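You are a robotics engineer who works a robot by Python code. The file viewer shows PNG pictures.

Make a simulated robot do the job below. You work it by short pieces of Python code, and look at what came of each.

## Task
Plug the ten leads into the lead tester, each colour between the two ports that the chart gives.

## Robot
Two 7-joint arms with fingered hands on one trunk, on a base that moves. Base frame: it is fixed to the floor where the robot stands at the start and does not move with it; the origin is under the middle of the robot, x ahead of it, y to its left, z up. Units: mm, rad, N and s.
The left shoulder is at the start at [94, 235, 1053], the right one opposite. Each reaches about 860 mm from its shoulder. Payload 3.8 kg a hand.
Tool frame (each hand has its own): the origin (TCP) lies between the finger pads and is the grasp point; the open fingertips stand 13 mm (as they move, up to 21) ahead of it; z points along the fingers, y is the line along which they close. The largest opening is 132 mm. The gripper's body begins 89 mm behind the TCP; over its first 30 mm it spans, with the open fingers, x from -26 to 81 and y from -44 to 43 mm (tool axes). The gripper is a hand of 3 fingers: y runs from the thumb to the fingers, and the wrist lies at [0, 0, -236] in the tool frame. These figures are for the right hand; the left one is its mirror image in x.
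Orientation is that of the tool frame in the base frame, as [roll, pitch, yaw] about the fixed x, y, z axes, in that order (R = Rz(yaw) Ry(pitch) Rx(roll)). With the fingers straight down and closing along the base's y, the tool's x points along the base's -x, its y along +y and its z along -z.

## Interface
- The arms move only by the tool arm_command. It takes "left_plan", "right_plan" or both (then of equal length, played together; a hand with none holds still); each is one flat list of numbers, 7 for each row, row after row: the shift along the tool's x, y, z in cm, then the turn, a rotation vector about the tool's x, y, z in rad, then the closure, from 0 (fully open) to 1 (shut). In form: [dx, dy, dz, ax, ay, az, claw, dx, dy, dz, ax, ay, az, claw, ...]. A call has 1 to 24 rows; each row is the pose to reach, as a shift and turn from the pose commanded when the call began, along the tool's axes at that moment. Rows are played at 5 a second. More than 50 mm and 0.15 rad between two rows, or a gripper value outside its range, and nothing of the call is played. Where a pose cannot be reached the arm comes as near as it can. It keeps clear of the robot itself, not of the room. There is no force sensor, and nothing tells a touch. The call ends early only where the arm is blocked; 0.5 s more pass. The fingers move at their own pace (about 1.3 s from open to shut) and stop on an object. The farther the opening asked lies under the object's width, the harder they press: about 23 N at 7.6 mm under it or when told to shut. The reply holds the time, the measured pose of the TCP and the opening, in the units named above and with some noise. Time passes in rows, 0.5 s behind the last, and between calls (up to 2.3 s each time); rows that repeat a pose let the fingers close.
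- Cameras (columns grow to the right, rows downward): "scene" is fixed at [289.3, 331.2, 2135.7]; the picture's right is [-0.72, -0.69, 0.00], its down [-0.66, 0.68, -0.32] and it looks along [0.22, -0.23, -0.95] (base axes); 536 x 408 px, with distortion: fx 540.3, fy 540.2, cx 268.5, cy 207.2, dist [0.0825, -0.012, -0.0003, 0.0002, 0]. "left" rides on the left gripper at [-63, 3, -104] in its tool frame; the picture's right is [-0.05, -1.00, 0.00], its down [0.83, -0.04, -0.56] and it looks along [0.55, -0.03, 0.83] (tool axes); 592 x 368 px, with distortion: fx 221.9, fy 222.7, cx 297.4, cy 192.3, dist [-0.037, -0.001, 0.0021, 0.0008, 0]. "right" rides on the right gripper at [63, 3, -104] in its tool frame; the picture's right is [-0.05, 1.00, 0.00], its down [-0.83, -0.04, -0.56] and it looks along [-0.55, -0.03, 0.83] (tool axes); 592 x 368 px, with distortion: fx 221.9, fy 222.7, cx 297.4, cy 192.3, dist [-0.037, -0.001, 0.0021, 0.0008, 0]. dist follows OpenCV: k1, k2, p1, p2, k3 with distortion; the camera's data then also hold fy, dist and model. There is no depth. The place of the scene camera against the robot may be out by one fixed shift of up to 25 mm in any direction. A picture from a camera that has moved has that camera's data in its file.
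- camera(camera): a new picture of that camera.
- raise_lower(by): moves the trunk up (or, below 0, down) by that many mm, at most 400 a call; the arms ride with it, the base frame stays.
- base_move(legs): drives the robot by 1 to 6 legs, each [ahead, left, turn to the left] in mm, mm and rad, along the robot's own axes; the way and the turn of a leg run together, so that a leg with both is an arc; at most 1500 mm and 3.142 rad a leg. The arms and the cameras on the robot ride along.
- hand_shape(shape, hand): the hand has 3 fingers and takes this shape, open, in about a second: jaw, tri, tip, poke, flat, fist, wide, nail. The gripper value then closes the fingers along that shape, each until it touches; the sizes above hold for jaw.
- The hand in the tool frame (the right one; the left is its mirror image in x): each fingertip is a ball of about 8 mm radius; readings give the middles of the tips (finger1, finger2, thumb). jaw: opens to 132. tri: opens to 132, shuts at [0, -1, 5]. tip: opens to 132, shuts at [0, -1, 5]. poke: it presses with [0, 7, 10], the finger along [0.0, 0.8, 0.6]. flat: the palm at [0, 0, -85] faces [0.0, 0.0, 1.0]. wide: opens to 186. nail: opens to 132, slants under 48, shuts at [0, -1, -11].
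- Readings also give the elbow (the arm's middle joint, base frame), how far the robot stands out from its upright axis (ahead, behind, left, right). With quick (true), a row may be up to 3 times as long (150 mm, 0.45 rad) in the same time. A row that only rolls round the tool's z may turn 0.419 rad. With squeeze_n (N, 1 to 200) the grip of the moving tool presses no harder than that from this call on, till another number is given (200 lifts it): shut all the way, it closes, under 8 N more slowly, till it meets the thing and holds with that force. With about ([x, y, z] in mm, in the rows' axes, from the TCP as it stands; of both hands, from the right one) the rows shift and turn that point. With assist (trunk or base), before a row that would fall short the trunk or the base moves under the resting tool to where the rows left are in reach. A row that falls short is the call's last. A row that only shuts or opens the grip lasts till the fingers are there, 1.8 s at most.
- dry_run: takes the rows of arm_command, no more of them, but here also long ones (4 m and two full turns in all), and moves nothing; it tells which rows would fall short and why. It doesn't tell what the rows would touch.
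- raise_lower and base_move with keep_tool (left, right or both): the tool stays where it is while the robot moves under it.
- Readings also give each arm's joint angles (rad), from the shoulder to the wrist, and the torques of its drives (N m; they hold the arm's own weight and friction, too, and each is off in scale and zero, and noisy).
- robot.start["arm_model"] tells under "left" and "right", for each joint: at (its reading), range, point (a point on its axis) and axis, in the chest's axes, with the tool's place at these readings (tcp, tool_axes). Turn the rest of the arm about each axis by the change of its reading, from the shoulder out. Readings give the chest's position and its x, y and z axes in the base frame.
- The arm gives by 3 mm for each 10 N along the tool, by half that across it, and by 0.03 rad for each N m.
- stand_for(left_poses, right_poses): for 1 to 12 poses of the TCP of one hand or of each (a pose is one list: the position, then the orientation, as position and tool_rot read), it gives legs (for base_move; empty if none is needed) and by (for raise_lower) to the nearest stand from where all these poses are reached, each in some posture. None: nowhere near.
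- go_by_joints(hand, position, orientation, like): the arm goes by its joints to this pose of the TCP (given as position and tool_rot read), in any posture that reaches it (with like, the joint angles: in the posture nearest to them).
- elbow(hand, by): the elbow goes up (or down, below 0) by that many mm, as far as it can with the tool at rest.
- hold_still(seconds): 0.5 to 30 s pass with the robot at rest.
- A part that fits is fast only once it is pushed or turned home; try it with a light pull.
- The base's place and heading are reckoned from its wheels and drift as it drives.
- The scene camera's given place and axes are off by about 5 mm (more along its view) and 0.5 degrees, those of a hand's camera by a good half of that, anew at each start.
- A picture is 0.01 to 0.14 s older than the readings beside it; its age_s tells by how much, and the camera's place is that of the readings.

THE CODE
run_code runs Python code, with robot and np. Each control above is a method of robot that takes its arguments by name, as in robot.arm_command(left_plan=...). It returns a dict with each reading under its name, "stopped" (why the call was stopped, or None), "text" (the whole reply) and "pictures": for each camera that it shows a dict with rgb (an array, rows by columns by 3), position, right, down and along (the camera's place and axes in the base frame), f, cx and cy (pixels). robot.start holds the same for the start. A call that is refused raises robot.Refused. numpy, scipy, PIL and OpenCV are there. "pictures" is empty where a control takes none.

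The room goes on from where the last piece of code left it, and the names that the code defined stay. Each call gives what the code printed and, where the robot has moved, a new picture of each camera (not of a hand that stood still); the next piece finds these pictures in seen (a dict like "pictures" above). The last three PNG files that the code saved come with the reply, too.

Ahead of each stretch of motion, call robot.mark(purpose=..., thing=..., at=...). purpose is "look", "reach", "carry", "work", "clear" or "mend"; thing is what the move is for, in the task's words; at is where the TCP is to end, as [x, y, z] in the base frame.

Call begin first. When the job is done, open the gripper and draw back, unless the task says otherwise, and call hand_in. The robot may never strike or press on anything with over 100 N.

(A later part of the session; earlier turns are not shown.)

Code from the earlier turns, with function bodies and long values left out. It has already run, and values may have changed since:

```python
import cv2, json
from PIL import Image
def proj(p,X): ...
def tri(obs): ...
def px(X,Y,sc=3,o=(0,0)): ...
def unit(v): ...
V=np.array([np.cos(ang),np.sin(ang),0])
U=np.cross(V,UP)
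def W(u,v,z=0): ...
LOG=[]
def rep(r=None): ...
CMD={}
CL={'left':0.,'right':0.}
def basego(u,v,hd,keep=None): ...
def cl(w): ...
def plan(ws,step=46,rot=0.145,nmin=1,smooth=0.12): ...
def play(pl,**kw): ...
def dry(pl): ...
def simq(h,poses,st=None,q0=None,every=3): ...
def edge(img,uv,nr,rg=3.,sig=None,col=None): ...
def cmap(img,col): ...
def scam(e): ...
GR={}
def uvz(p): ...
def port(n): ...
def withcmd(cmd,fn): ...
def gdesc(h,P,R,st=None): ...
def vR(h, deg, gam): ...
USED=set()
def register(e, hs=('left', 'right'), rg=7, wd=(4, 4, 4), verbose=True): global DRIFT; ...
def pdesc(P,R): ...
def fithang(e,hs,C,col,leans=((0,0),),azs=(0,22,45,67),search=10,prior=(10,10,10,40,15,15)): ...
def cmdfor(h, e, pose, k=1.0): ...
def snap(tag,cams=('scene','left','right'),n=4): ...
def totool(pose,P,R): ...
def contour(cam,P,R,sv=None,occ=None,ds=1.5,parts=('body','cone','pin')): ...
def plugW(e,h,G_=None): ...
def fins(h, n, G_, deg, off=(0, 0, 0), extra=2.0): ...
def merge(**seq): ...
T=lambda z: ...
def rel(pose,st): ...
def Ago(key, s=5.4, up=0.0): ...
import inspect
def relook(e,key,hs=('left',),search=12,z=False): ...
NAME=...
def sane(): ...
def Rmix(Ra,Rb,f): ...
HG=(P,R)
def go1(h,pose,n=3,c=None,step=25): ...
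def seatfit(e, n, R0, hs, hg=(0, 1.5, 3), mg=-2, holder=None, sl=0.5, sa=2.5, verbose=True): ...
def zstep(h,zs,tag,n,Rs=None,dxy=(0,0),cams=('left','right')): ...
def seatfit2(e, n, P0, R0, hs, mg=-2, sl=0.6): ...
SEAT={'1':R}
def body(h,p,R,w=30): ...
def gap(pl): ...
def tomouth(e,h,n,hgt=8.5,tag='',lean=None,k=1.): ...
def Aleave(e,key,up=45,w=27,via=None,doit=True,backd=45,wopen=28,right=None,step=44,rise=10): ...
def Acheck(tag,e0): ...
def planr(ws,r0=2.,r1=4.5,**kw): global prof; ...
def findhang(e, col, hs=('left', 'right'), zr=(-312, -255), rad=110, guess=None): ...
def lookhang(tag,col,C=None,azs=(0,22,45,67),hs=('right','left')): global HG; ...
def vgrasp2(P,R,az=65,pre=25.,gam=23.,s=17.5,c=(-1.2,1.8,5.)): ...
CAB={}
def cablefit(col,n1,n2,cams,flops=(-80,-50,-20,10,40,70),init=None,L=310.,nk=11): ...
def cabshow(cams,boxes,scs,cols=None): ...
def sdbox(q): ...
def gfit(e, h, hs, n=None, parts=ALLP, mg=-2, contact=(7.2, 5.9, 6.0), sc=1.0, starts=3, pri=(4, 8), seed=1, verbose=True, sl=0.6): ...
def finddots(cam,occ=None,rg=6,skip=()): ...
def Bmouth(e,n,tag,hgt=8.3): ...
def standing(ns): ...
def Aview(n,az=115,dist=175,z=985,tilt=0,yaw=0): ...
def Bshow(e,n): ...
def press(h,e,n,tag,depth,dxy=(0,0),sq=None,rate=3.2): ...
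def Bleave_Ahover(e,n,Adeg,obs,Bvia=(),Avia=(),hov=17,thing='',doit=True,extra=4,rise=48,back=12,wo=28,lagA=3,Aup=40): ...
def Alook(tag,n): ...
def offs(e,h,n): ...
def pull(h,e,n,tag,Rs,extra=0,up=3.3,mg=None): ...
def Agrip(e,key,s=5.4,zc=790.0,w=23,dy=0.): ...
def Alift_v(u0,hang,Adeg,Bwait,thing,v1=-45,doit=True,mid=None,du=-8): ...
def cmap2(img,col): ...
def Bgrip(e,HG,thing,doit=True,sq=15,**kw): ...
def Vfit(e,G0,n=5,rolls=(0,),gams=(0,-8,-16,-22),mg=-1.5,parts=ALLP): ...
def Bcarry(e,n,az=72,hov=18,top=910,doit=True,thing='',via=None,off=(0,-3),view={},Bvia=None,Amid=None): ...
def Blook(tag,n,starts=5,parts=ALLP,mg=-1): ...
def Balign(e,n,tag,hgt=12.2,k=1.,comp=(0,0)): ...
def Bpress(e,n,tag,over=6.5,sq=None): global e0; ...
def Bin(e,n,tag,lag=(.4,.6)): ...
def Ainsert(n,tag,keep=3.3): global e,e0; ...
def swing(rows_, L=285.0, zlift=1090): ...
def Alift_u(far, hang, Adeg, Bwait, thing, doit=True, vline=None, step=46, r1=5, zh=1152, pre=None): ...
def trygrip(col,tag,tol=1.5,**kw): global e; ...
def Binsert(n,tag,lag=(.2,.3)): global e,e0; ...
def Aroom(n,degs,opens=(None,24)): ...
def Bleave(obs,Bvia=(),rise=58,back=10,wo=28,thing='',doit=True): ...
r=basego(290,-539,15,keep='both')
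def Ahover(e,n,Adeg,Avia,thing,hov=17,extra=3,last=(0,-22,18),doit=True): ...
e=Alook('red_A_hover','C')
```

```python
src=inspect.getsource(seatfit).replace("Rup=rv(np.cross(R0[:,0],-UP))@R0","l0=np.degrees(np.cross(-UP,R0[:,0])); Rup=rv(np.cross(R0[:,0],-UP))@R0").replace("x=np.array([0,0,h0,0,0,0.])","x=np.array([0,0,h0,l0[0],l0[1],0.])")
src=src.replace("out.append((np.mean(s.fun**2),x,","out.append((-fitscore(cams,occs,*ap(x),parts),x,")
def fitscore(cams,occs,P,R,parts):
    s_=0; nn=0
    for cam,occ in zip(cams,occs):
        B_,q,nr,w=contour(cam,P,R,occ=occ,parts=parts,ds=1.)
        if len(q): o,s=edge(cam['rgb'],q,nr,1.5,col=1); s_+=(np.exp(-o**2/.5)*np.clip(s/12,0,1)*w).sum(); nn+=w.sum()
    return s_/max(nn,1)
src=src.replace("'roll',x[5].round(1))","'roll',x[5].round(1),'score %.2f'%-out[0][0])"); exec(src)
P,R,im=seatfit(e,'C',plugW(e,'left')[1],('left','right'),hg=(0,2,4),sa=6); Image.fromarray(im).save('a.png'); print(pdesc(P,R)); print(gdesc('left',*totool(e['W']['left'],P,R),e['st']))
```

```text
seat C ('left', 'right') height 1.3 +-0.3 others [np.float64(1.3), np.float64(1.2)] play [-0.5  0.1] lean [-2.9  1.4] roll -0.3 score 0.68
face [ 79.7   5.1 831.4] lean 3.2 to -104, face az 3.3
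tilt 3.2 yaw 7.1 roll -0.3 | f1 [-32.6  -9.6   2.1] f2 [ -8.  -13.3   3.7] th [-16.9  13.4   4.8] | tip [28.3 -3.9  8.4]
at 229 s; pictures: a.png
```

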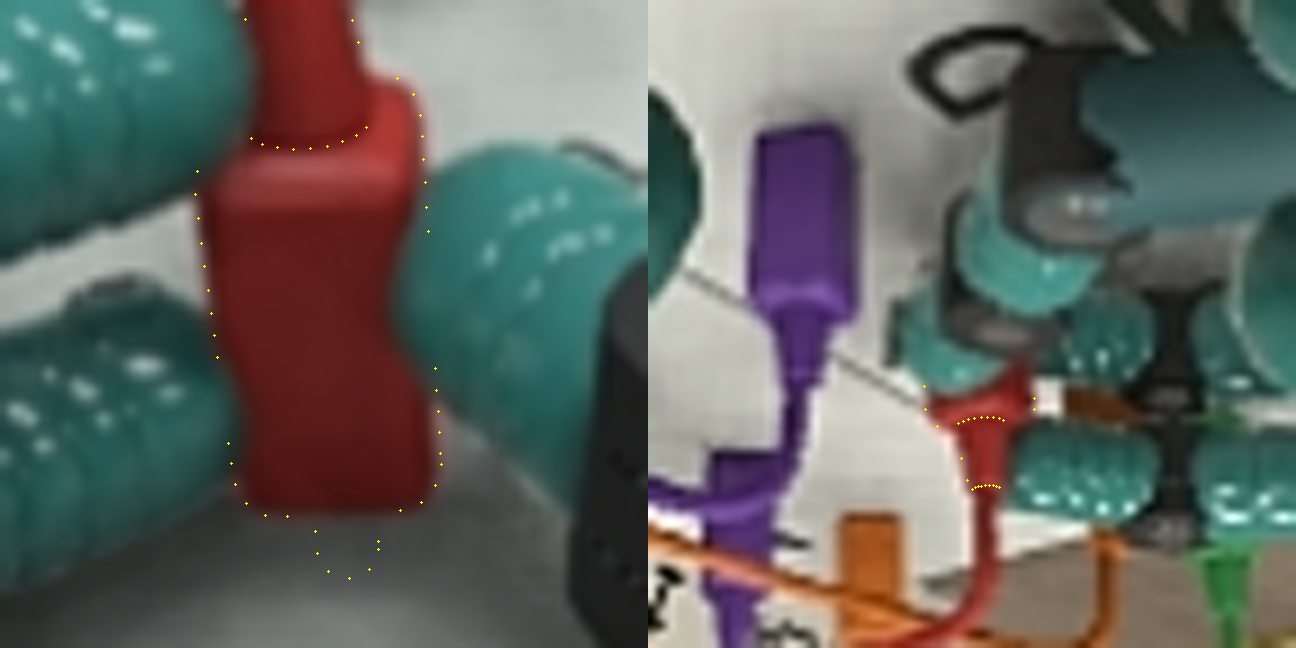

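```python
e=press('left',e,'C','red_A_press2',3.0,(1.2,-.3))
P,R,im=seatfit(e,'C',R,('left','right'),hg=(0,1.5),sa=6); Image.fromarray(im).save('a.png'); print(pdesc(P,R)); print(gdesc('left',*totool(e['W']['left'],P,R),e['st']))
```

```text
left rows 1 err [-0.   0.2  8.5] [  3. -15.  -5.]
red_A_press2 cmd z 841.2 z 849.5 force [-4.2  2.6 14.2] [[-12.4, 10.9, 3.9], [12.5, 11.5, 3.7], [0.4, -13.9, 2.1]]
port C face u,v,z [ 0.6  0.2 -0.7] tip [  1.1  -0.1 -10.5] lean 3.7
seat C ('left', 'right') height 0.1 +-0.3 others [np.float64(0.2)] play [-0.5  0.2] lean [-1.7  1.3] roll -0.2 score 0.71
face [ 79.8   5.3 830.2] lean 2.2 to -116, face az 3.1
tilt 2.8 yaw 6.0 roll -0.1 | f1 [-32.5  -9.8   2.3] f2 [ -7.8 -13.    3.7] th [-17.3  13.5   4.8] | tip [28.4 -3.2  8.3]
at 229 s; pictures: scene, a.png
```

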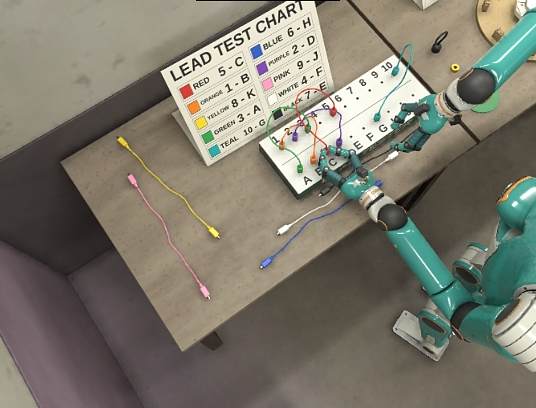

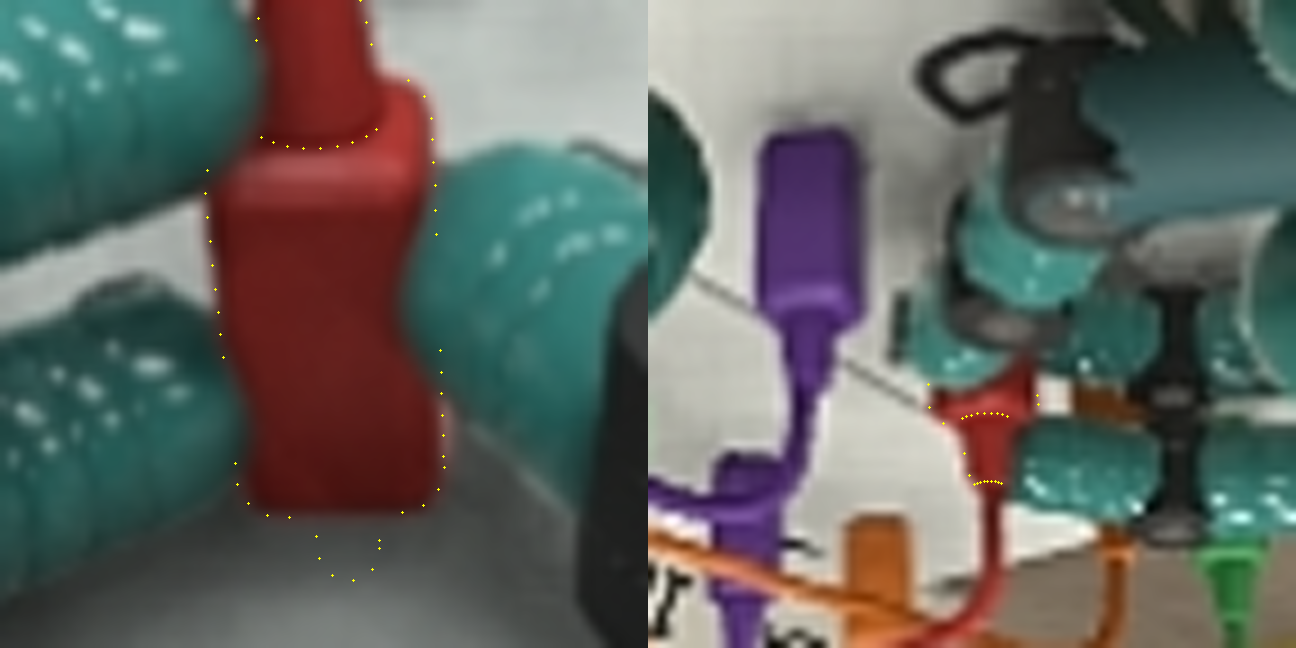

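```python
src=inspect.getsource(Ainsert).replace("hg+7,","hg+8.5,"); exec(src)
e=pull('left',e,'C','red_A_pull',R,up=3.0)
if e['hgt']<.7:
    USED.add('C')
    pl=Aleave(e,'white_l',backd=55,wopen=21,rise=8,via=[(.15,W(60,-90,890)),(.7,W(-70,-100,895))],doit=False)
```

```text
left rows 2 err [-0.2  0.3 -1.8] [ 4.  1. -4.]
red_A_pull cmd z 852.5 z 850.3 force [-4.1  0.2  0.6] w 12.8
port C face u,v,z [ 0.5 -0.5 -0.1] tip [ 1.  -1.  -9.9] lean 4.2
seat C ('left', 'right') height 0.0 +-0.3 others [np.float64(0.0)] play [-0.5  0.1] lean [-1.8  1. ] roll 0.4 score 0.69
gap 68.0
   left 0 [ 0.27 -0.13 -0.2   1.77 -0.29 -0.31  1.65] 0.000 [  89. -532.  832.]
   left 3 [ 0.16 -0.08 -0.26  1.94 -0.27 -0.38  1.64] 0.000 [  81. -569.  829.]
   left 6 [ 0.23  0.36 -0.32  2.26  0.08 -0.85  1.56] 0.000 [ -59. -574.  843.]
   left 9 [ 0.44  0.77 -0.28  2.24  0.6  -1.07  1.4 ] 0.000 [-180. -529.  920.]
   left 12 [ 0.67  1.02 -0.34  2.08  1.04 -1.24  1.1 ] 0.000 [-233. -487. 1000.]
   left 15 [ 0.93  1.06 -0.5   1.84  1.23 -1.48  0.75] 0.000 [-237. -436. 1045.]
   left 18 [ 1.13  0.98 -0.7   1.58  1.2  -1.67  0.45] 0.000 [-216. -384. 1063.]
   left 20 [ 1.12  0.95 -0.74  1.53  1.16 -1.65  0.41] 0.000 [-211. -382. 1054.]
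[[73.0, -0.0, 850.0], [73.0, -0.0, 850.0], [74.0, -11.0, 853.0], [74.0, -40.0, 861.0], [70.0, -66.0, 872.0], [62.0, -82.0, 883.0], [50.0, -90.0, 889.0], [35.0, -92.0, 891.0], [19.0, -93.0, 892.0], [3.0, -94.0, 892.0], [-13.0, -96.0, 893.0], [-29.0, -97.0, 893.0], [-45.0, -98.0, 894.0], [-60.0, -99.0, 894.0], [-75.0, -98.0, 893.0], [-88.0, -96.0, 889.0], [-100.0, -93.0, 884.0], [-113.0, -90.0, 879.0], [-123.0, -88.0, 865.0], [-126.0, -87.0, 847.0], [-126.0, -87.0, 840.0]]
dry 21 rows: every row is in reach
at 230 s; pictures: scene, left, a.png
```

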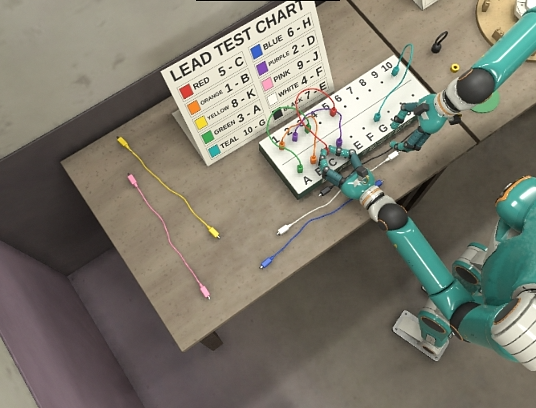

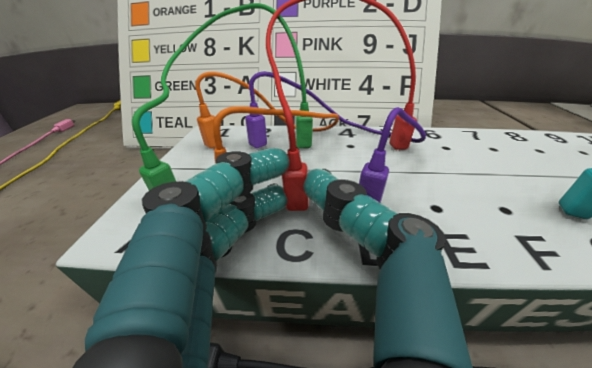

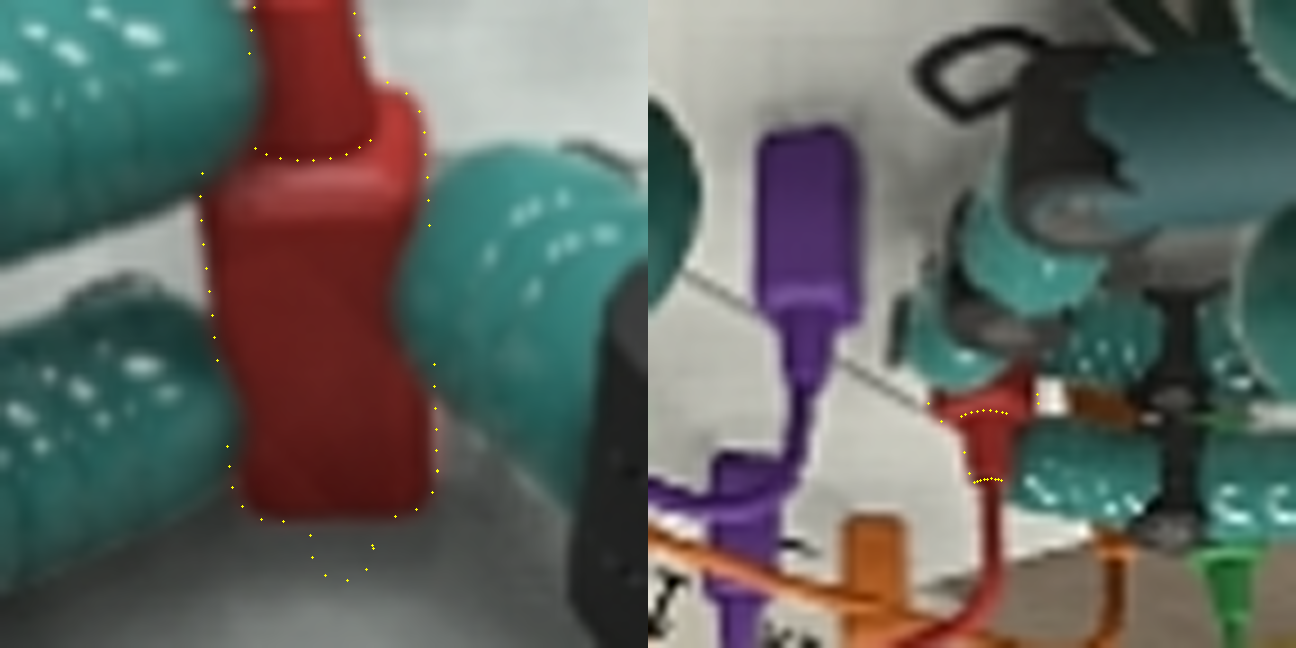

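```python
z=CMD['left'][0][2]; e=zstep('left',[z+1.8],'red_A_pull2','C')
P,R,im=seatfit(e,'C',SEAT['C'],('left','right'),hg=(0,1.5),sa=6)
if P[2]-port('C')[2]<.6:
    CMD['left']=CMD['left']
    src=inspect.getsource(Aleave).replace("rise=10)","rise=10,relax=2.5)").replace("p+[0,0,-2.5]","p+[0,0,-relax]"); exec(src)
    pl=Aleave(e,'white_l',backd=55,wopen=21,rise=8,relax=4,via=[(.15,W(60,-90,890)),(.7,W(-70,-100,895))])
    e=snap('white_pre'); register(e)
    im=relook(e,'white_l'); Image.fromarray(im).save('a.png')
    for n in ('A','B','C','D','5'): seatfit(e,n,SEAT[n],('right',))
```

```text
left rows 1 err [-0.  -0.8 -2.6] [ 4.  4. -4.]
red_A_pull2 cmd z 854.3 z 850.9 force [-2.4 -0.1 -3.8] w 12.7
port C face u,v,z [ 0.2 -0.4  0.6] tip [ 0.8 -0.9 -9.2] lean 4.4
seat C ('left', 'right') height 0.4 +-0.3 others [np.float64(0.2)] play [-0.3  0. ] lean [-2.9  2.3] roll -1.2 score 0.67
gap 68.0
   left 0 [ 0.27 -0.13 -0.2   1.78 -0.29 -0.31  1.65] 0.000 [  89. -532.  832.]
   left 3 [ 0.16 -0.08 -0.26  1.94 -0.27 -0.38  1.63] 0.000 [  81. -569.  829.]
   left 6 [ 0.23  0.36 -0.32  2.26  0.08 -0.85  1.55] 0.000 [ -59. -574.  843.]
   left 9 [ 0.44  0.77 -0.28  2.24  0.6  -1.07  1.4 ] 0.000 [-180. -529.  919.]
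   left 12 [ 0.67  1.01 -0.34  2.08  1.04 -1.24  1.1 ] 0.000 [-233. -487.  999.]
   left 15 [ 0.93  1.06 -0.5   1.84  1.22 -1.49  0.76] 0.000 [-237. -436. 1045.]
   left 18 [ 1.13  0.98 -0.7   1.58  1.2  -1.68  0.45] 0.000 [-216. -384. 1062.]
   left 20 [ 1.12  0.95 -0.74  1.54  1.16 -1.65  0.41] 0.000 [-211. -381. 1054.]
[[73.0, -0.0, 850.0], [73.0, -0.0, 850.0], [74.0, -11.0, 853.0], [74.0, -40.0, 861.0], [70.0, -66.0, 872.0], [62.0, -82.0, 883.0], [50.0, -90.0, 889.0], [35.0, -92.0, 891.0], [19.0, -93.0, 892.0], [3.0, -94.0, 892.0], [-13.0, -96.0, 893.0], [-29.0, -97.0, 893.0], [-45.0, -98.0, 894.0], [-60.0, -99.0, 894.0], [-75.0, -98.0, 893.0], [-88.0, -96.0, 889.0], [-100.0, -93.0, 884.0], [-113.0, -90.0, 879.0], [-122.0, -88.0, 865.0], [-125.0, -87.0, 847.0], [-126.0, -87.0, 840.0]]
dry 21 rows: every row is in reach
left rows 21 err [ 1.1 -0.1 -0.3] [ 2.  1. -5.]
left uvz [-126.1  -85.8  839.9] w 27.6 q [ 1.12  0.95 -0.73  1.54  1.15 -1.66  0.4 ] elb [-209. -380. 1052.]
right uvz [215.5 -81.8 917.5] w 34.6 q [ 1.46  1.   -1.17  2.17  1.09 -1.18 -0.77] elb [ 615. -122. 1127.]
base uv [ 290. -535.] hd 15.1 chest [30.5, -295.2, 1156.0] out [604.0, 280.0, 518.0, 484.0]
drift [-2.92 -6.05 -0.75]
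  left [] corr [ 0. -0. -0.  0. -0. -0.] res [0.]
  right ['6', '7', '8', '9', 'E', 'F', 'H', 'J'] corr [-0.  -0.   0.5 -0.1  0.5  0.8] res [0.  0.1 0.  0.1 0.  0.  0.  0.1]
white_l [-136.8  -88.6] 89.5 {'rms': 0.3, 'n': 112, 'sd': array([0.09, 0.12, 0.14])} in tool [15.2 -3.6 53. ]
seat A ('right',) height 0.2 +-0.8 others [np.float64(0.2), np.float64(0.2)] play [0. 0.] lean [-0.4  0.2] roll -1.2 score 0.86
seat B ('right',) height 0.5 +-0.7 others [np.float64(0.4), np.float64(0.4)] play [0.1 0.2] lean [0.3 1. ] roll -1.2 score 0.90
seat C ('right',) height 0.8 +-0.7 others [np.float64(0.8), np.float64(0.8)] play [0. 0.] lean [-1.2  0.2] roll -1.9 score 0.88
seat D ('right',) height 0.1 +-0.7 others [np.float64(0.1), np.float64(0.1)] play [0.1 0.1] lean [0.8 0.8] roll -6.1 score 0.90
seat 5 ('right',) height -0.1 +-1.1 others [np.float64(-0.1), np.float64(-0.1)] play [0.1 0.1] lean [0.7 0.3] roll -3.2 score 0.85
at 236 s; pictures: scene, left, a.png
```

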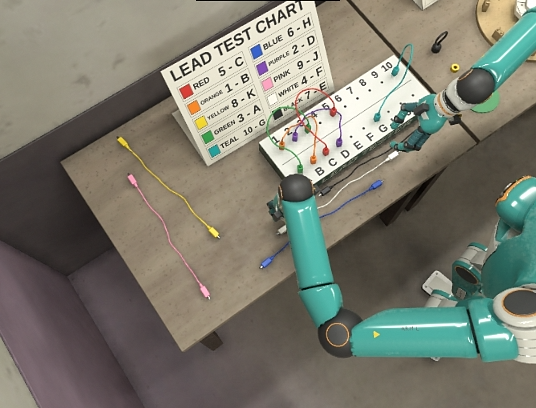

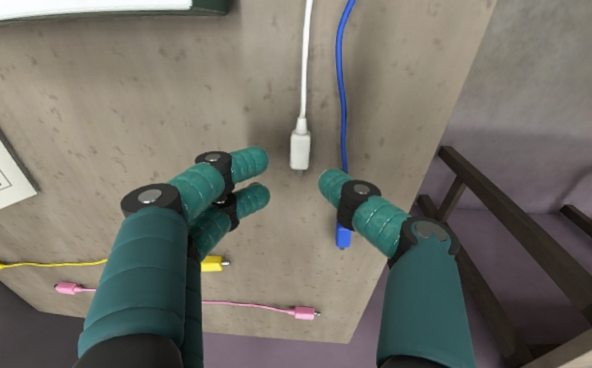

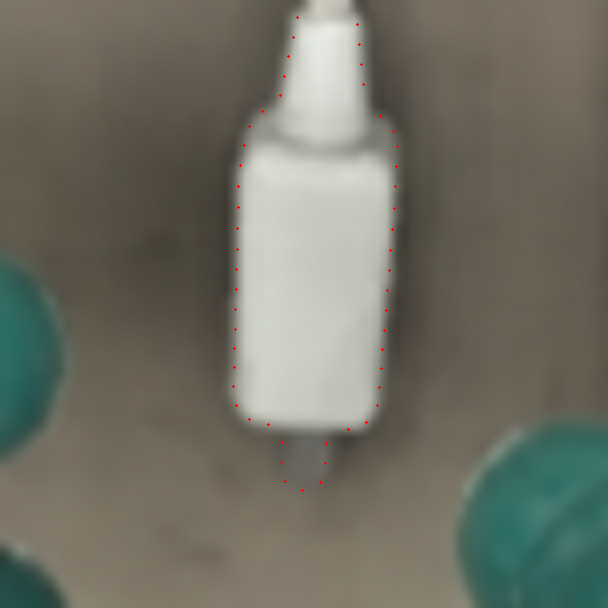

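```python
e0=e
r=Agrip(e,'white_l',s=5.0,w=22); rep()
e=Acheck('white_grip',e0)
L={x['tag']:x for x in LOG}; ep=L['red_A_pull2']
cams=[scam(e),e['cam']['right'],ep['cam']['left']]
cablefit('purp','2','D',cams,flops=(),init=CAB['purp']); cablefit('org','1','B',cams,flops=(),init=CAB['org']); cablefit('green','3','A',cams,flops=(),init=CAB['green']); cablefit('red','5','C',cams,flops=(-10,15,40))
cablefit('teal','10','G',[scam(e),e['cam']['right'],L['red_stand']['cam']['left'],L['purp_A_hover']['cam']['right']],flops=(-20,0,20,40))
Image.fromarray(cabshow(cams,[(250,30,430,200),(0,80,340,320),(100,0,500,220)],[4,2,1])).save('b.png')
```

```text
left rows 6 err [-1.1  1.3  5. ] [ 5.  5. -4.]
left uvz [-127.9  -88.   795. ] w 11.5 q [ 1.07  0.91 -0.76  1.48  1.1  -1.58  0.38] elb [-201. -385. 1032.]
right uvz [217.  -81.8 918.6] w 34.6 q [ 1.45  1.   -1.17  2.17  1.09 -1.18 -0.77] elb [ 615. -122. 1127.]
base uv [ 290. -535.] hd 15.1 chest [30.2, -296.4, 1154.1] out [595.0, 280.0, 512.0, 484.0]
force [-3.   2.  11.3]
left gam -84.0 side -1.6 | f1 [-26.2 -11.8   0.5] f2 [ -2.9 -12.4   2.4] th [-14.6  13.2   1.4] | tip [24.1 -3.   8.1] {'rms': 0.56, 'n': 135, 'sd': array([0.37, 0.07, 0.45, 0.56, 0.35, 0.14]), 'score': [0.67, 0.47, 0.47, 0.47], 'tipspread': array([0. , 4.7, 4.6, 4.6])}
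tilt 6.0 yaw 1.6 roll 4.3 | f1 [-26.2 -11.8   0.5] f2 [ -2.9 -12.4   2.4] th [-14.6  13.2   1.4] | tip [24.1 -3.   8.1] [14.3 -2.7  7.1] [[-11.4, 9.8, 4.7], [12.0, 9.9, 5.3], [-0.3, -15.4, 3.1]]
purp cost 99 [[39, 85, 868], [57, 94, 886], [87, 107, 870], [114, 115, 848], [146, 117, 831], [173, 97, 833], [176, 67, 846], [155, 46, 866], [134, 24, 883], [122, 5, 868]]
org cost 32 [[-4, 86, 868], [11, 90, 889], [35, 103, 875], [53, 112, 850], [80, 98, 848], [95, 72, 862], [76, 48, 873], [76, 17, 884], [57, 0, 890], [38, 5, 868]]
green cost 58 [[81, 85, 868], [76, 96, 899], [61, 116, 924], [36, 135, 932], [4, 139, 924], [-23, 126, 908], [-27, 95, 895], [-14, 63, 889], [-4, 29, 887], [-4, 6, 868]]
red cost 59 [[165, 85, 868], [158, 91, 903], [141, 107, 927], [118, 128, 942], [85, 139, 938], [61, 118, 928], [56, 88, 911], [61, 55, 903], [70, 23, 894], [80, 5, 868]]
teal cost 214 [[376, 84, 868], [357, 75, 895], [324, 62, 908], [318, 32, 918], [294, 18, 909], [278, 9, 939], [256, 2, 959], [250, 3, 933], [257, 9, 901], [249, 4, 868]]
at 238 s; pictures: scene, left, a.png, b.png
```

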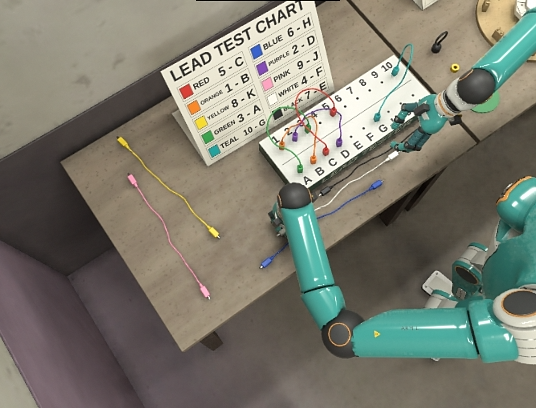

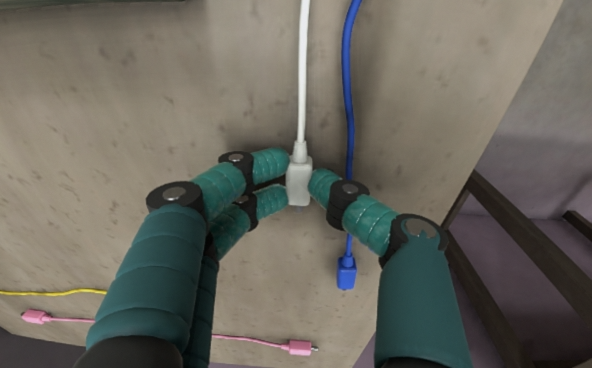

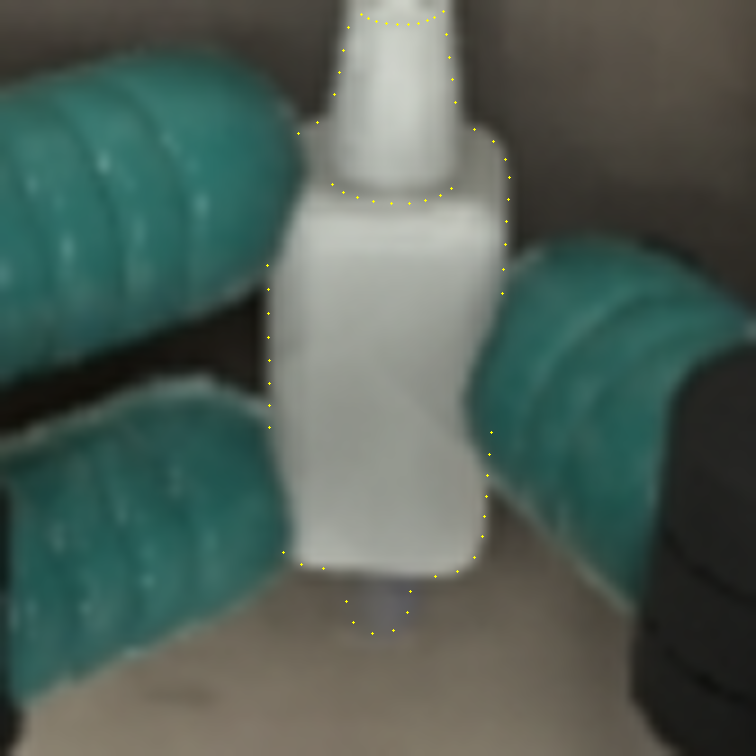

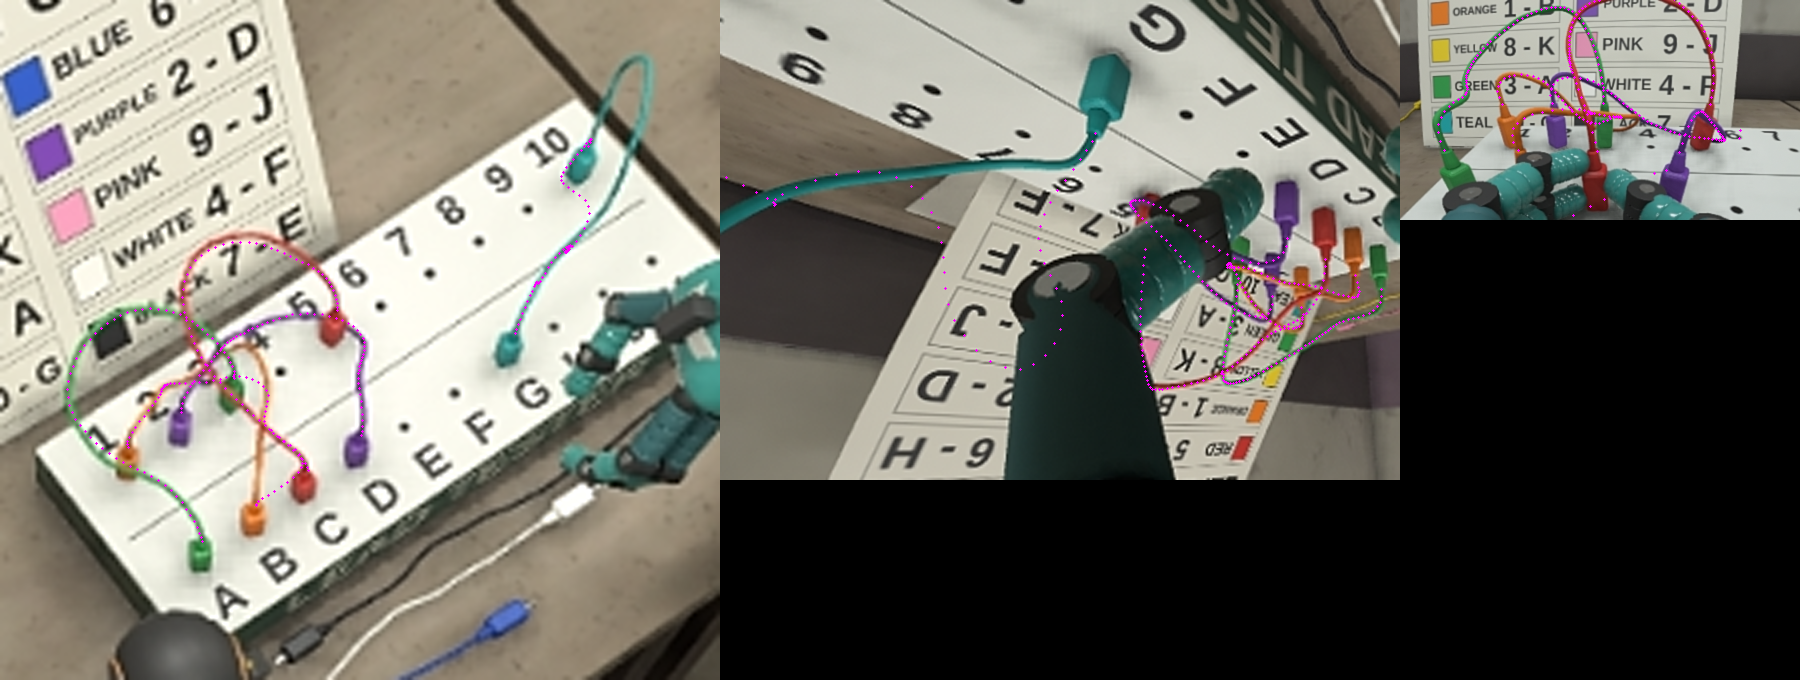

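```python
p0,Rc=CMD['left']; d=3.0*U
robot.mark(purpose='mend',thing='grip on the white plug',at=[float(x) for x in p0+d])
play({'left':[(p0+[0,0,3],Rc,cl(20)),(p0+[0,0,6],Rc,cl(20)),(p0+d+[0,0,6],Rc,cl(20)),(p0+d,Rc,cl(20)),(p0+d,Rc,1.)]},squeeze_n=15); rep()
e=Acheck('white_grip2',e0)
```

```text
left rows 5 err [ 0.3 -0.4  4.8] [ 4. -2. -1.]
left uvz [-123.4  -86.4  794.8] w 12.3 q [ 1.06  0.91 -0.76  1.48  1.09 -1.58  0.39] elb [-202. -383. 1030.]
right uvz [216.9 -81.4 918.3] w 34.6 q [ 1.45  1.   -1.18  2.17  1.09 -1.18 -0.77] elb [ 615. -122. 1127.]
base uv [ 290. -535.] hd 15.1 chest [30.6, -296.3, 1154.2] out [595.0, 280.0, 511.0, 484.0]
force [-0.5  2.5 11.8]
left gam -88.4 side -3.9 | f1 [-31.2 -12.    1.8] f2 [ -6.8 -14.    1.8] th [-17.1  16.    2.7] | tip [27.7 -5.4  8.1] {'rms': 0.53, 'n': 174, 'sd': array([0.37, 0.05, 0.53, 0.42, 0.35, 0.1 ]), 'score': [0.75, 0.75, 0.75, 0.74], 'tipspread': array([0. , 0. , 0.4, 0.3])}
tilt 1.6 yaw 3.9 roll 2.5 | f1 [-31.2 -12.    1.8] f2 [ -6.8 -14.    1.8] th [-17.1  16.    2.7] | tip [27.7 -5.4  8.1] [18.  -4.7  7.8] [[-12.3, 9.5, 5.7], [12.2, 9.8, 6.5], [-0.1, -19.4, 3.9]]
at 240 s; pictures: scene, left, a.png
```

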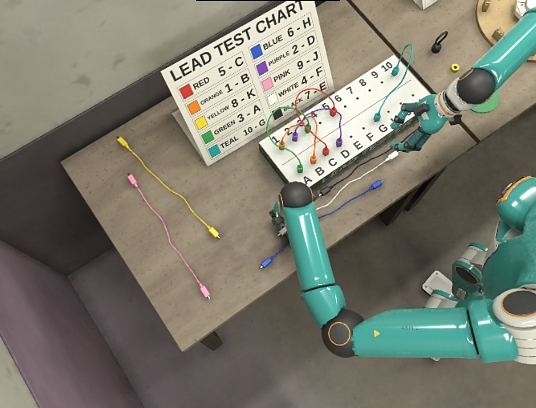

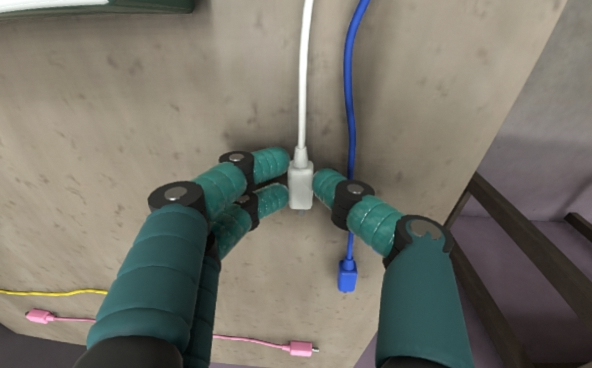

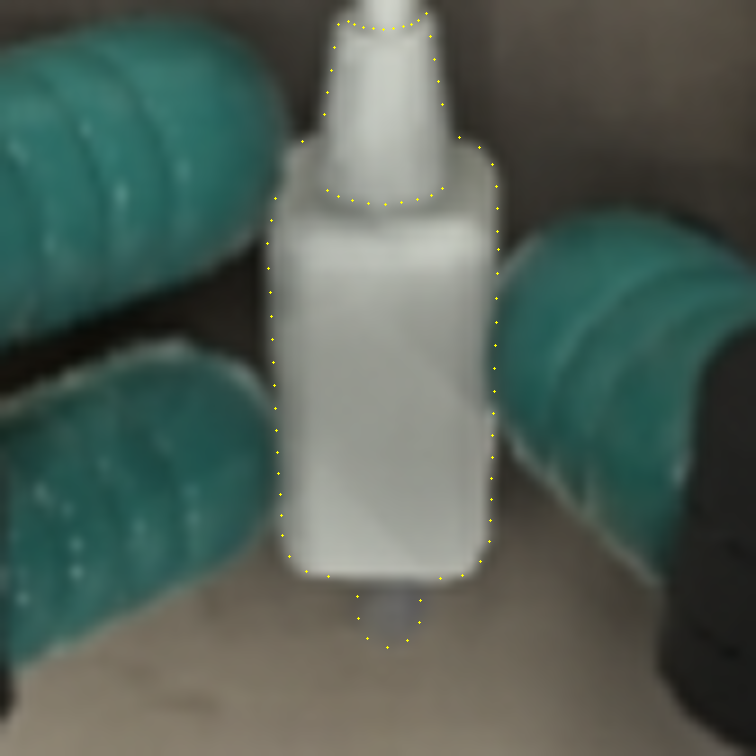

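```python
src=inspect.getsource(Alift_u).replace("pre=None):","pre=None,Bearly=False):").replace("right=hold('right',max(0,len(ra)-len(rb)-2))+rb)","right=hold('right',0 if Bearly else max(0,len(ra)-len(rb)-2))+rb)"); exec(src)
pl=Alift_u(252,(205,-80),-85,(W(288,-100,895),vR('right',74,26),cl(36)),'white lead',Bearly=True,vline=-90,r1=3.5,doit=False)
```

```text
15 gap 148.0 sway [3. 7.]
   left 0 [ 1.07  0.91 -0.74  1.49  1.11 -1.59  0.39] 0.000 [-203. -385. 1032.]
   left 8 [ 1.11  0.77 -0.3   1.57  1.88 -1.6   0.63] 0.000 [-176. -355. 1026.]
   left 14 [ 1.11  0.59 -0.16  1.65  2.02 -1.34  0.81] 0.000 [-135. -332. 1001.]
   right 0 [ 1.45  1.02 -1.17  2.18  1.11 -1.17 -0.8 ] 0.000 [ 620. -126. 1130.]
   right 14 [ 1.38  1.24 -1.19  2.24  1.3  -1.02 -1.24] 0.000 [ 683. -157. 1146.]
[[-122, -87, 800], [-116, -87, 828], [-102, -88, 861], [-85, -89, 893], [-59, -90, 922], [-24, -90, 951], [11, -90, 979], [46, -90, 1006], [81, -90, 1030], [116, -90, 1054], [144, -90, 1083], [158, -90, 1121], [161, -87, 1143], [161, -85, 1150], [160, -84, 1152]]
dry 15 rows: every row is in reach
at 240 s; pictures: scene
```

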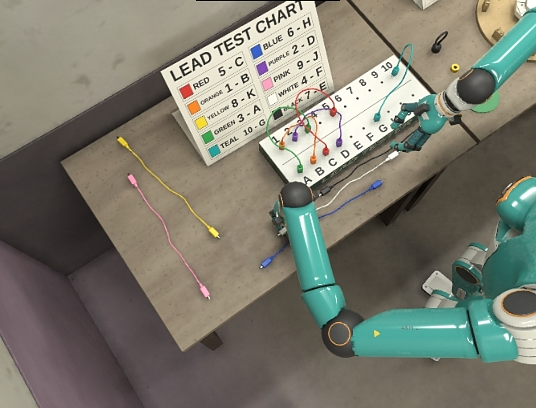

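```python
robot.mark(purpose='carry',thing='white lead',at=[float(x) for x in pl['left'][-1][0]]); play(pl); rep()
```

```text
left rows 15 err [-1.3 -0.6 -0.3] [ 2.  4. -7.]
right rows 15 err [ 1.6 -0.   0. ] [-2. -5. -3.]
left uvz [ 161.   -85.1 1151.7] w 11.3 q [ 1.11  0.59 -0.17  1.64  2.03 -1.34  0.81] elb [-133. -332. 1003.]
right uvz [287.7 -98.5 895. ] w 34.7 q [ 1.37  1.24 -1.19  2.24  1.29 -1.02 -1.23] elb [ 684. -156. 1145.]
base uv [ 290. -535.] hd 15.1 chest [31.5, -296.7, 1155.7] out [570.0, 280.0, 431.0, 546.0]
at 243 s; pictures: scene, right, left
```

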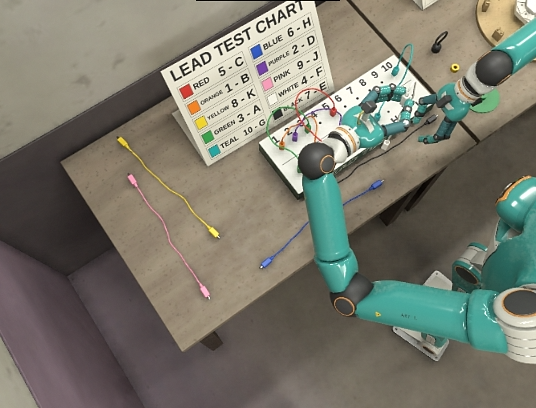

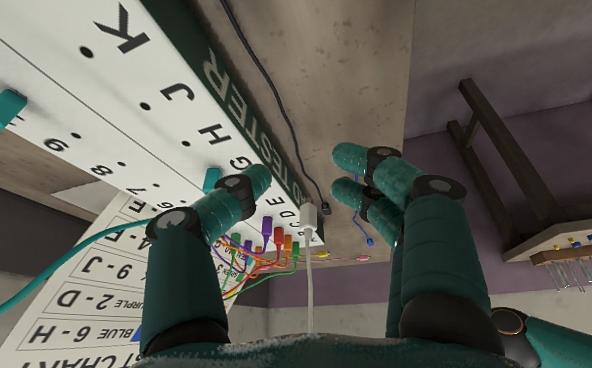

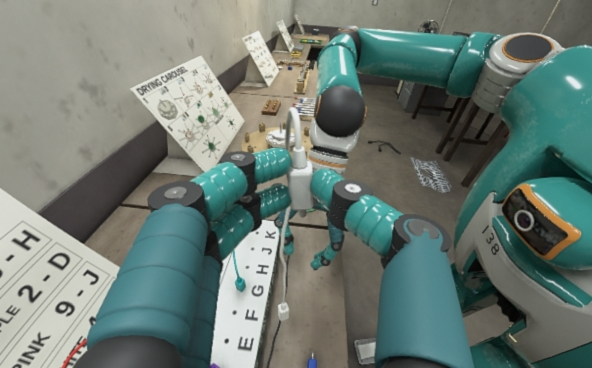

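```python
def findhang(e,col,hs=('left','right'),zr=(-312,-255),rad=110,guess=None):
    pa,Ra=e['W']['left']; c0=pa+43*unit(np.r_[Ra[:2,2],0]) if guess is None else guess
    if col in('white','black'): rad=27; zr=(-290,-270)
    g=np.arange(-rad,rad+1,3.); X=np.array([[c0[0]+a,c0[1]+b,pa[2]+z] for a in g for b in g for z in np.arange(zr[0],zr[1],3.)]); tot=np.zeros(len(X))
    for h in hs:
        cam=e['cam'][h]; m=cmap(cam['rgb'],col).astype(np.float32); d=np.linalg.norm(np.r_[c0[:2],pa[2]-280]-cam['position']); rp=7*222/d
        if col=='white':
            hsv=cv2.cvtColor(cam['rgb'],cv2.COLOR_RGB2HSV).astype(np.float32); m=np.clip((hsv[...,2]-110)/50,0,1)*np.clip((38-hsv[...,1])/15,0,1)
        m=cv2.GaussianBlur(m,(0,0),rp*.6)-(cv2.GaussianBlur(m,(0,0),rp*2.5)*.8 if col in('white','black') else 0); ok=((X-cam['position'])@cam['along'])>30
        for dz in (-8,0,8):
            q=proj(cam,X+[0,0,dz]); tot+=ok*cv2.remap(m,q[:,0].astype(np.float32).reshape(-1,len(g)),q[:,1].astype(np.float32).reshape(-1,len(g)),cv2.INTER_LINEAR).ravel()
    i=tot.argmax(); print('hang guess',uvz(X[i]).round(),'score %.2f'%(tot[i]/3/len(hs))); return X[i]
def lookhang(tag,col,C=None,azs=(0,22,45,67),hs=('right','left')):
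    global HG
    e=snap(tag); register(e,verbose=False)
    if C is None: C=findhang(e,col)
    P,R,im=fithang(e,hs,C,None if col in('white','black') else col,azs=azs,search=6); HG=(P,R); Image.fromarray(im).save('a.png'); return e
e=lookhang('white_hang','white')
```

```text
hang guess [211. -74. 881.] score 0.44
face [218.6 -74.9 872.9] lean 9.2 to -81, face az 88.4 {'rms': 0.69, 'n': 135, 'sd': array([0.37, 0.27, 0.12, 1.23, 0.37, 0.83])}
at 244 s; pictures: a.png
```

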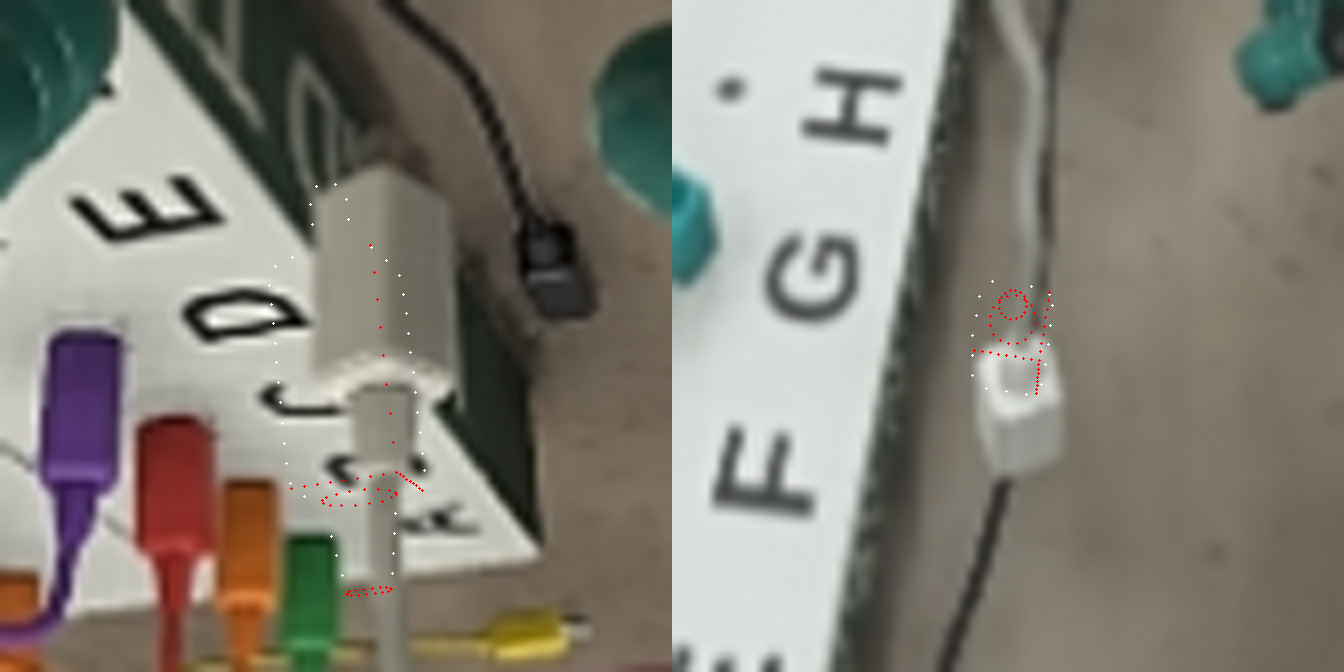

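```python
def croporg(cam,P,R,half=42):
    c=proj(cam,P-10*R[:,0])[0].round().astype(int); return int(np.clip(c[0]-half,0,592-2*half)),int(np.clip(c[1]-half,0,368-2*half))
cr,cl_=e['cam']['right'],e['cam']['left']
C,res=tri([(cr,px(385,285,8,croporg(cr,*HG))),(cl_,px(1020-672,412,8,croporg(cl_,*HG)))]); print(uvz(C),res)
e=lookhang('white_hang2','white',C=C,azs=(0,11,22,33,45,60,75))
```

```text
[208.63 -78.14 872.15] [array([-0.,  0.]), array([0., 0.])]
face [208.1 -78.  859.3] lean 3.4 to 94, face az 25.8 {'rms': 0.57, 'n': 124, 'sd': array([0.21, 0.19, 0.16, 1.59, 0.48, 0.57])}
at 244 s; pictures: a.png
```

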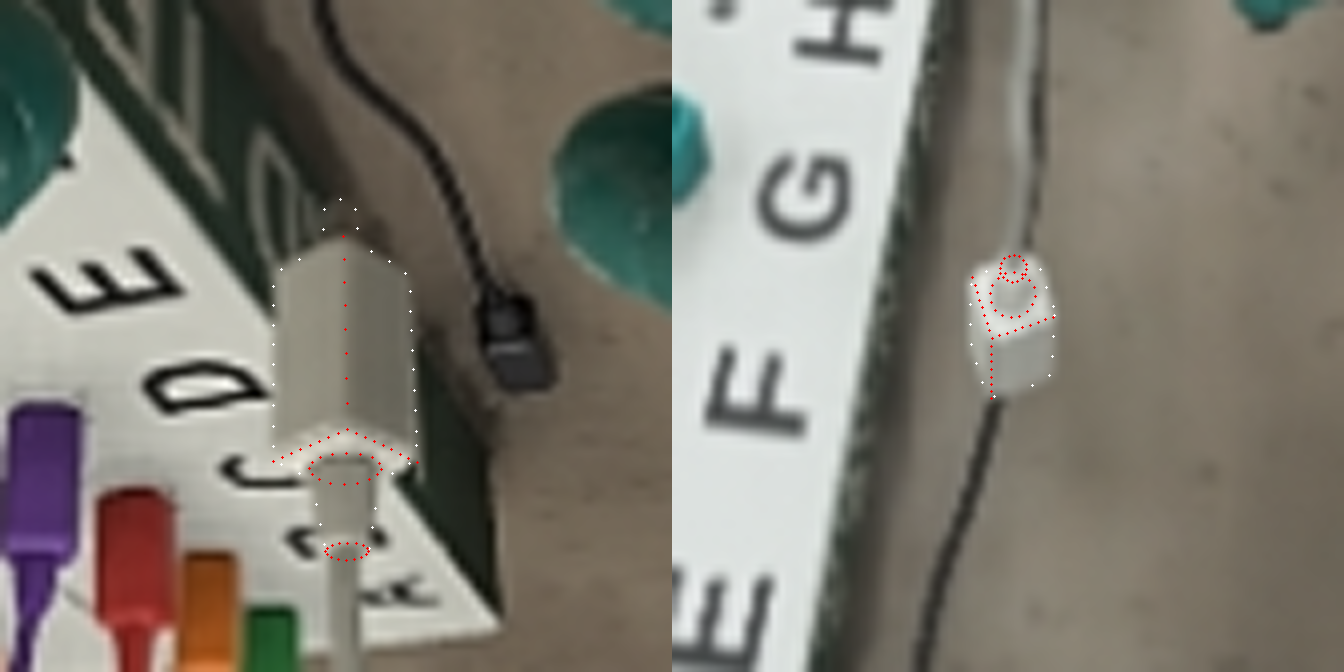

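```python
def dogrip(col,tag,**kw):
    global e
    k=dict(az=72,pre=-28,gam=22,s=17.5,c=(1.2,1.8,5)); k.update(kw)
    Bgrip(e,HG,NAME[col]+' lead, free plug',**k); rep()
    e=snap(tag+'_B_grip'); register(e,verbose=False); print(e['st']['right_fingertips'])
    im=Vfit(e,totool(e['W']['right'],*HG),rolls=(0,-10),gams=(-4,-10,-16)); im2=gfit(e,'right',('right',),mg=-1); Image.fromarray(im2).save('a.png'); return True
Hp=HG; e=lookhang('white_hang3','white',C=HG[0]-14*HG[1][:,0],azs=(18,26,34)); mv=np.linalg.norm(HG[0]-Hp[0]); print(mv)
if mv<1.5: dogrip('white','white',az=85)
```

```text
face [208.1 -78.  859.3] lean 3.4 to 94, face az 25.3 {'rms': 0.58, 'n': 124, 'sd': array([0.21, 0.19, 0.16, 1.56, 0.47, 0.57])}
0.036421034808799845
grasp az 87
[[-62.0, -0.0, 50.0], [-50.0, -1.0, 40.0], [-35.0, 0.0, 28.0], [-14.0, 3.0, 14.0], [2.0, 3.0, 5.0], [7.0, 3.0, 2.0]]
   right 0 [ 1.37  1.22 -1.19  2.22  1.31 -1.02 -1.27] 0.000 [ 679. -153. 1144.]
   right 8 [ 1.46  0.96 -1.23  1.91  1.43 -1.04 -1.57] 0.000 [ 600. -119. 1123.]
dry 9 rows: every row is in reach
right rows 9 err [ 1.2 -0.2 -1.8] [ 3. -2. -1.]
left uvz [ 160.9  -85.1 1151.3] w 11.3 q [ 1.11  0.59 -0.17  1.64  2.03 -1.34  0.8 ] elb [-133. -332. 1003.]
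right uvz [204.  -73.7 879.6] w 6.3 q [ 1.45  0.95 -1.22  1.91  1.43 -1.05 -1.57] elb [ 602. -118. 1121.]
base uv [ 290. -535.] hd 15.1 chest [31.5, -296.7, 1155.7] out [570.0, 280.0, 431.0, 472.0]
[[12.8, 13.4, 6.2], [-12.3, 2.9, 3.3], [-0.2, -10.3, 3.1]]
mono gam 15.1 side -8.7 | f1 [-13.9   0.2 -13.5] f2 [-21.6  15.7   7.7] th [-16.7  -0.5  13.5] | tip [12.7 -2.2 28.6] [0.69, 0.67, 0.48, 0.48, 0.46]
gfit ('right',) gam 16.7 side -8.9 | f1 [-15.9  -1.  -14.2] f2 [-24.2  13.4   7.5] th [-18.9  -2.9  12.8] | tip [12.1 -2.3 31. ] sd [7.3 7.2 5.9] score [0.66, 0.66, 0.56] spread [0.  0.  1.2]
at 247 s; pictures: scene, right, a.png
```

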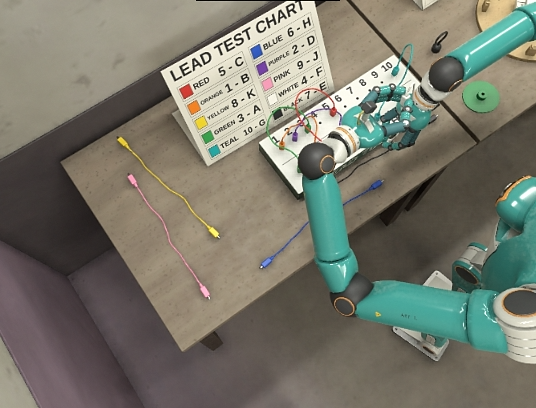

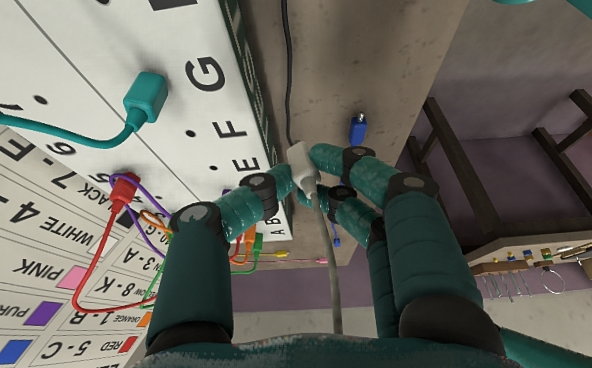

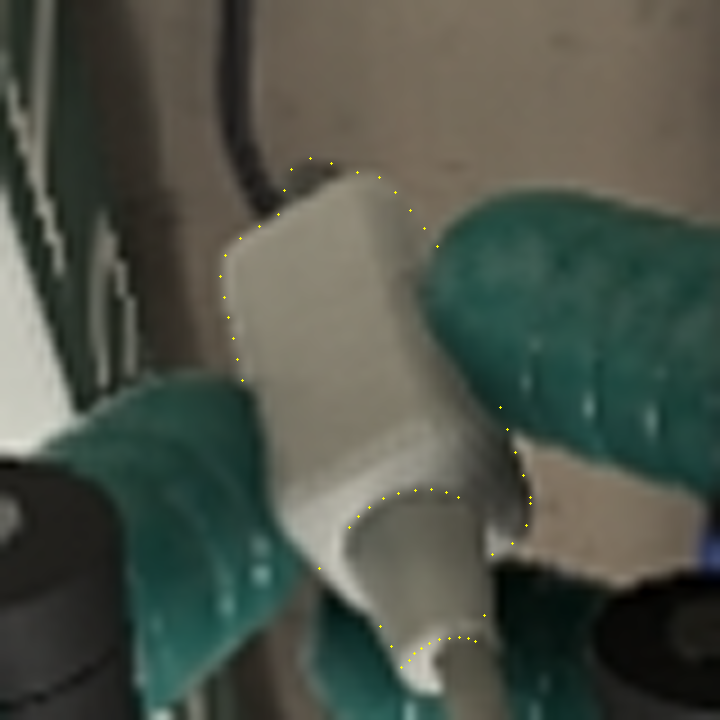

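```python
pl=Bcarry(e,'4',thing='white lead to port 4',az=76,off=(0,-10),view=dict(az=140,z=942,tilt=11),top=903,Amid=W(50,-75,1070),doit=False)
```

```text
span [271. 248. 219. 203. 196. 192. 191. 183. 180. 182. 185. 187. 188.] gap 84.0
   left 0 [ 1.09  0.6  -0.17  1.67  2.02 -1.32  0.81] 0.000 [-140. -338.  999.]
   left 6 [ 0.66  0.78 -0.04  2.02  1.65 -0.94  1.05] 0.000 [-190. -465.  949.]
   left 12 [ 0.36  0.62 -0.09  2.05  1.08 -0.65  1.2 ] 0.000 [-144. -543.  888.]
   right 0 [ 1.47  0.95 -1.22  1.89  1.45 -1.07 -1.58] 0.000 [ 597. -118. 1124.]
   right 6 [ 1.7   0.6  -1.19  1.1   1.71 -1.32 -1.88] 0.000 [ 470. -103. 1152.]
   right 12 [ 1.76  0.18 -1.34  0.21  1.91 -1.34 -2.34] 0.015 [ 364. -134. 1131.]
[[200, -69, 853], [195, -59, 868], [187, -45, 888], [177, -26, 896], [164, -5, 898], [152, 17, 901], [139, 38, 903], [127, 60, 905], [118, 76, 898], [117, 81, 875], [117, 84, 855], [117, 86, 843], [117, 86, 839]]
dry 13 rows: right hand would fall short: row 13 (row 13: the arm is stretched; short by 4.0 mm and 0.0 rad; the last pose is in reach with the trunk moved by -50.0 mm; with assist the robot looks for a place from which the rows are in reach)
left fingertips at the last pose, as now bent (base frame): [[563.0, -99.0, 952.0], [558.0, -98.0, 929.0], [544.0, -118.0, 941.0]]
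right fingertips at the last pose, as now bent (base frame): [[654.0, -248.0, 865.0], [673.0, -232.0, 873.0], [680.0, -247.0, 868.0]]
at 247 s; pictures: scene
```

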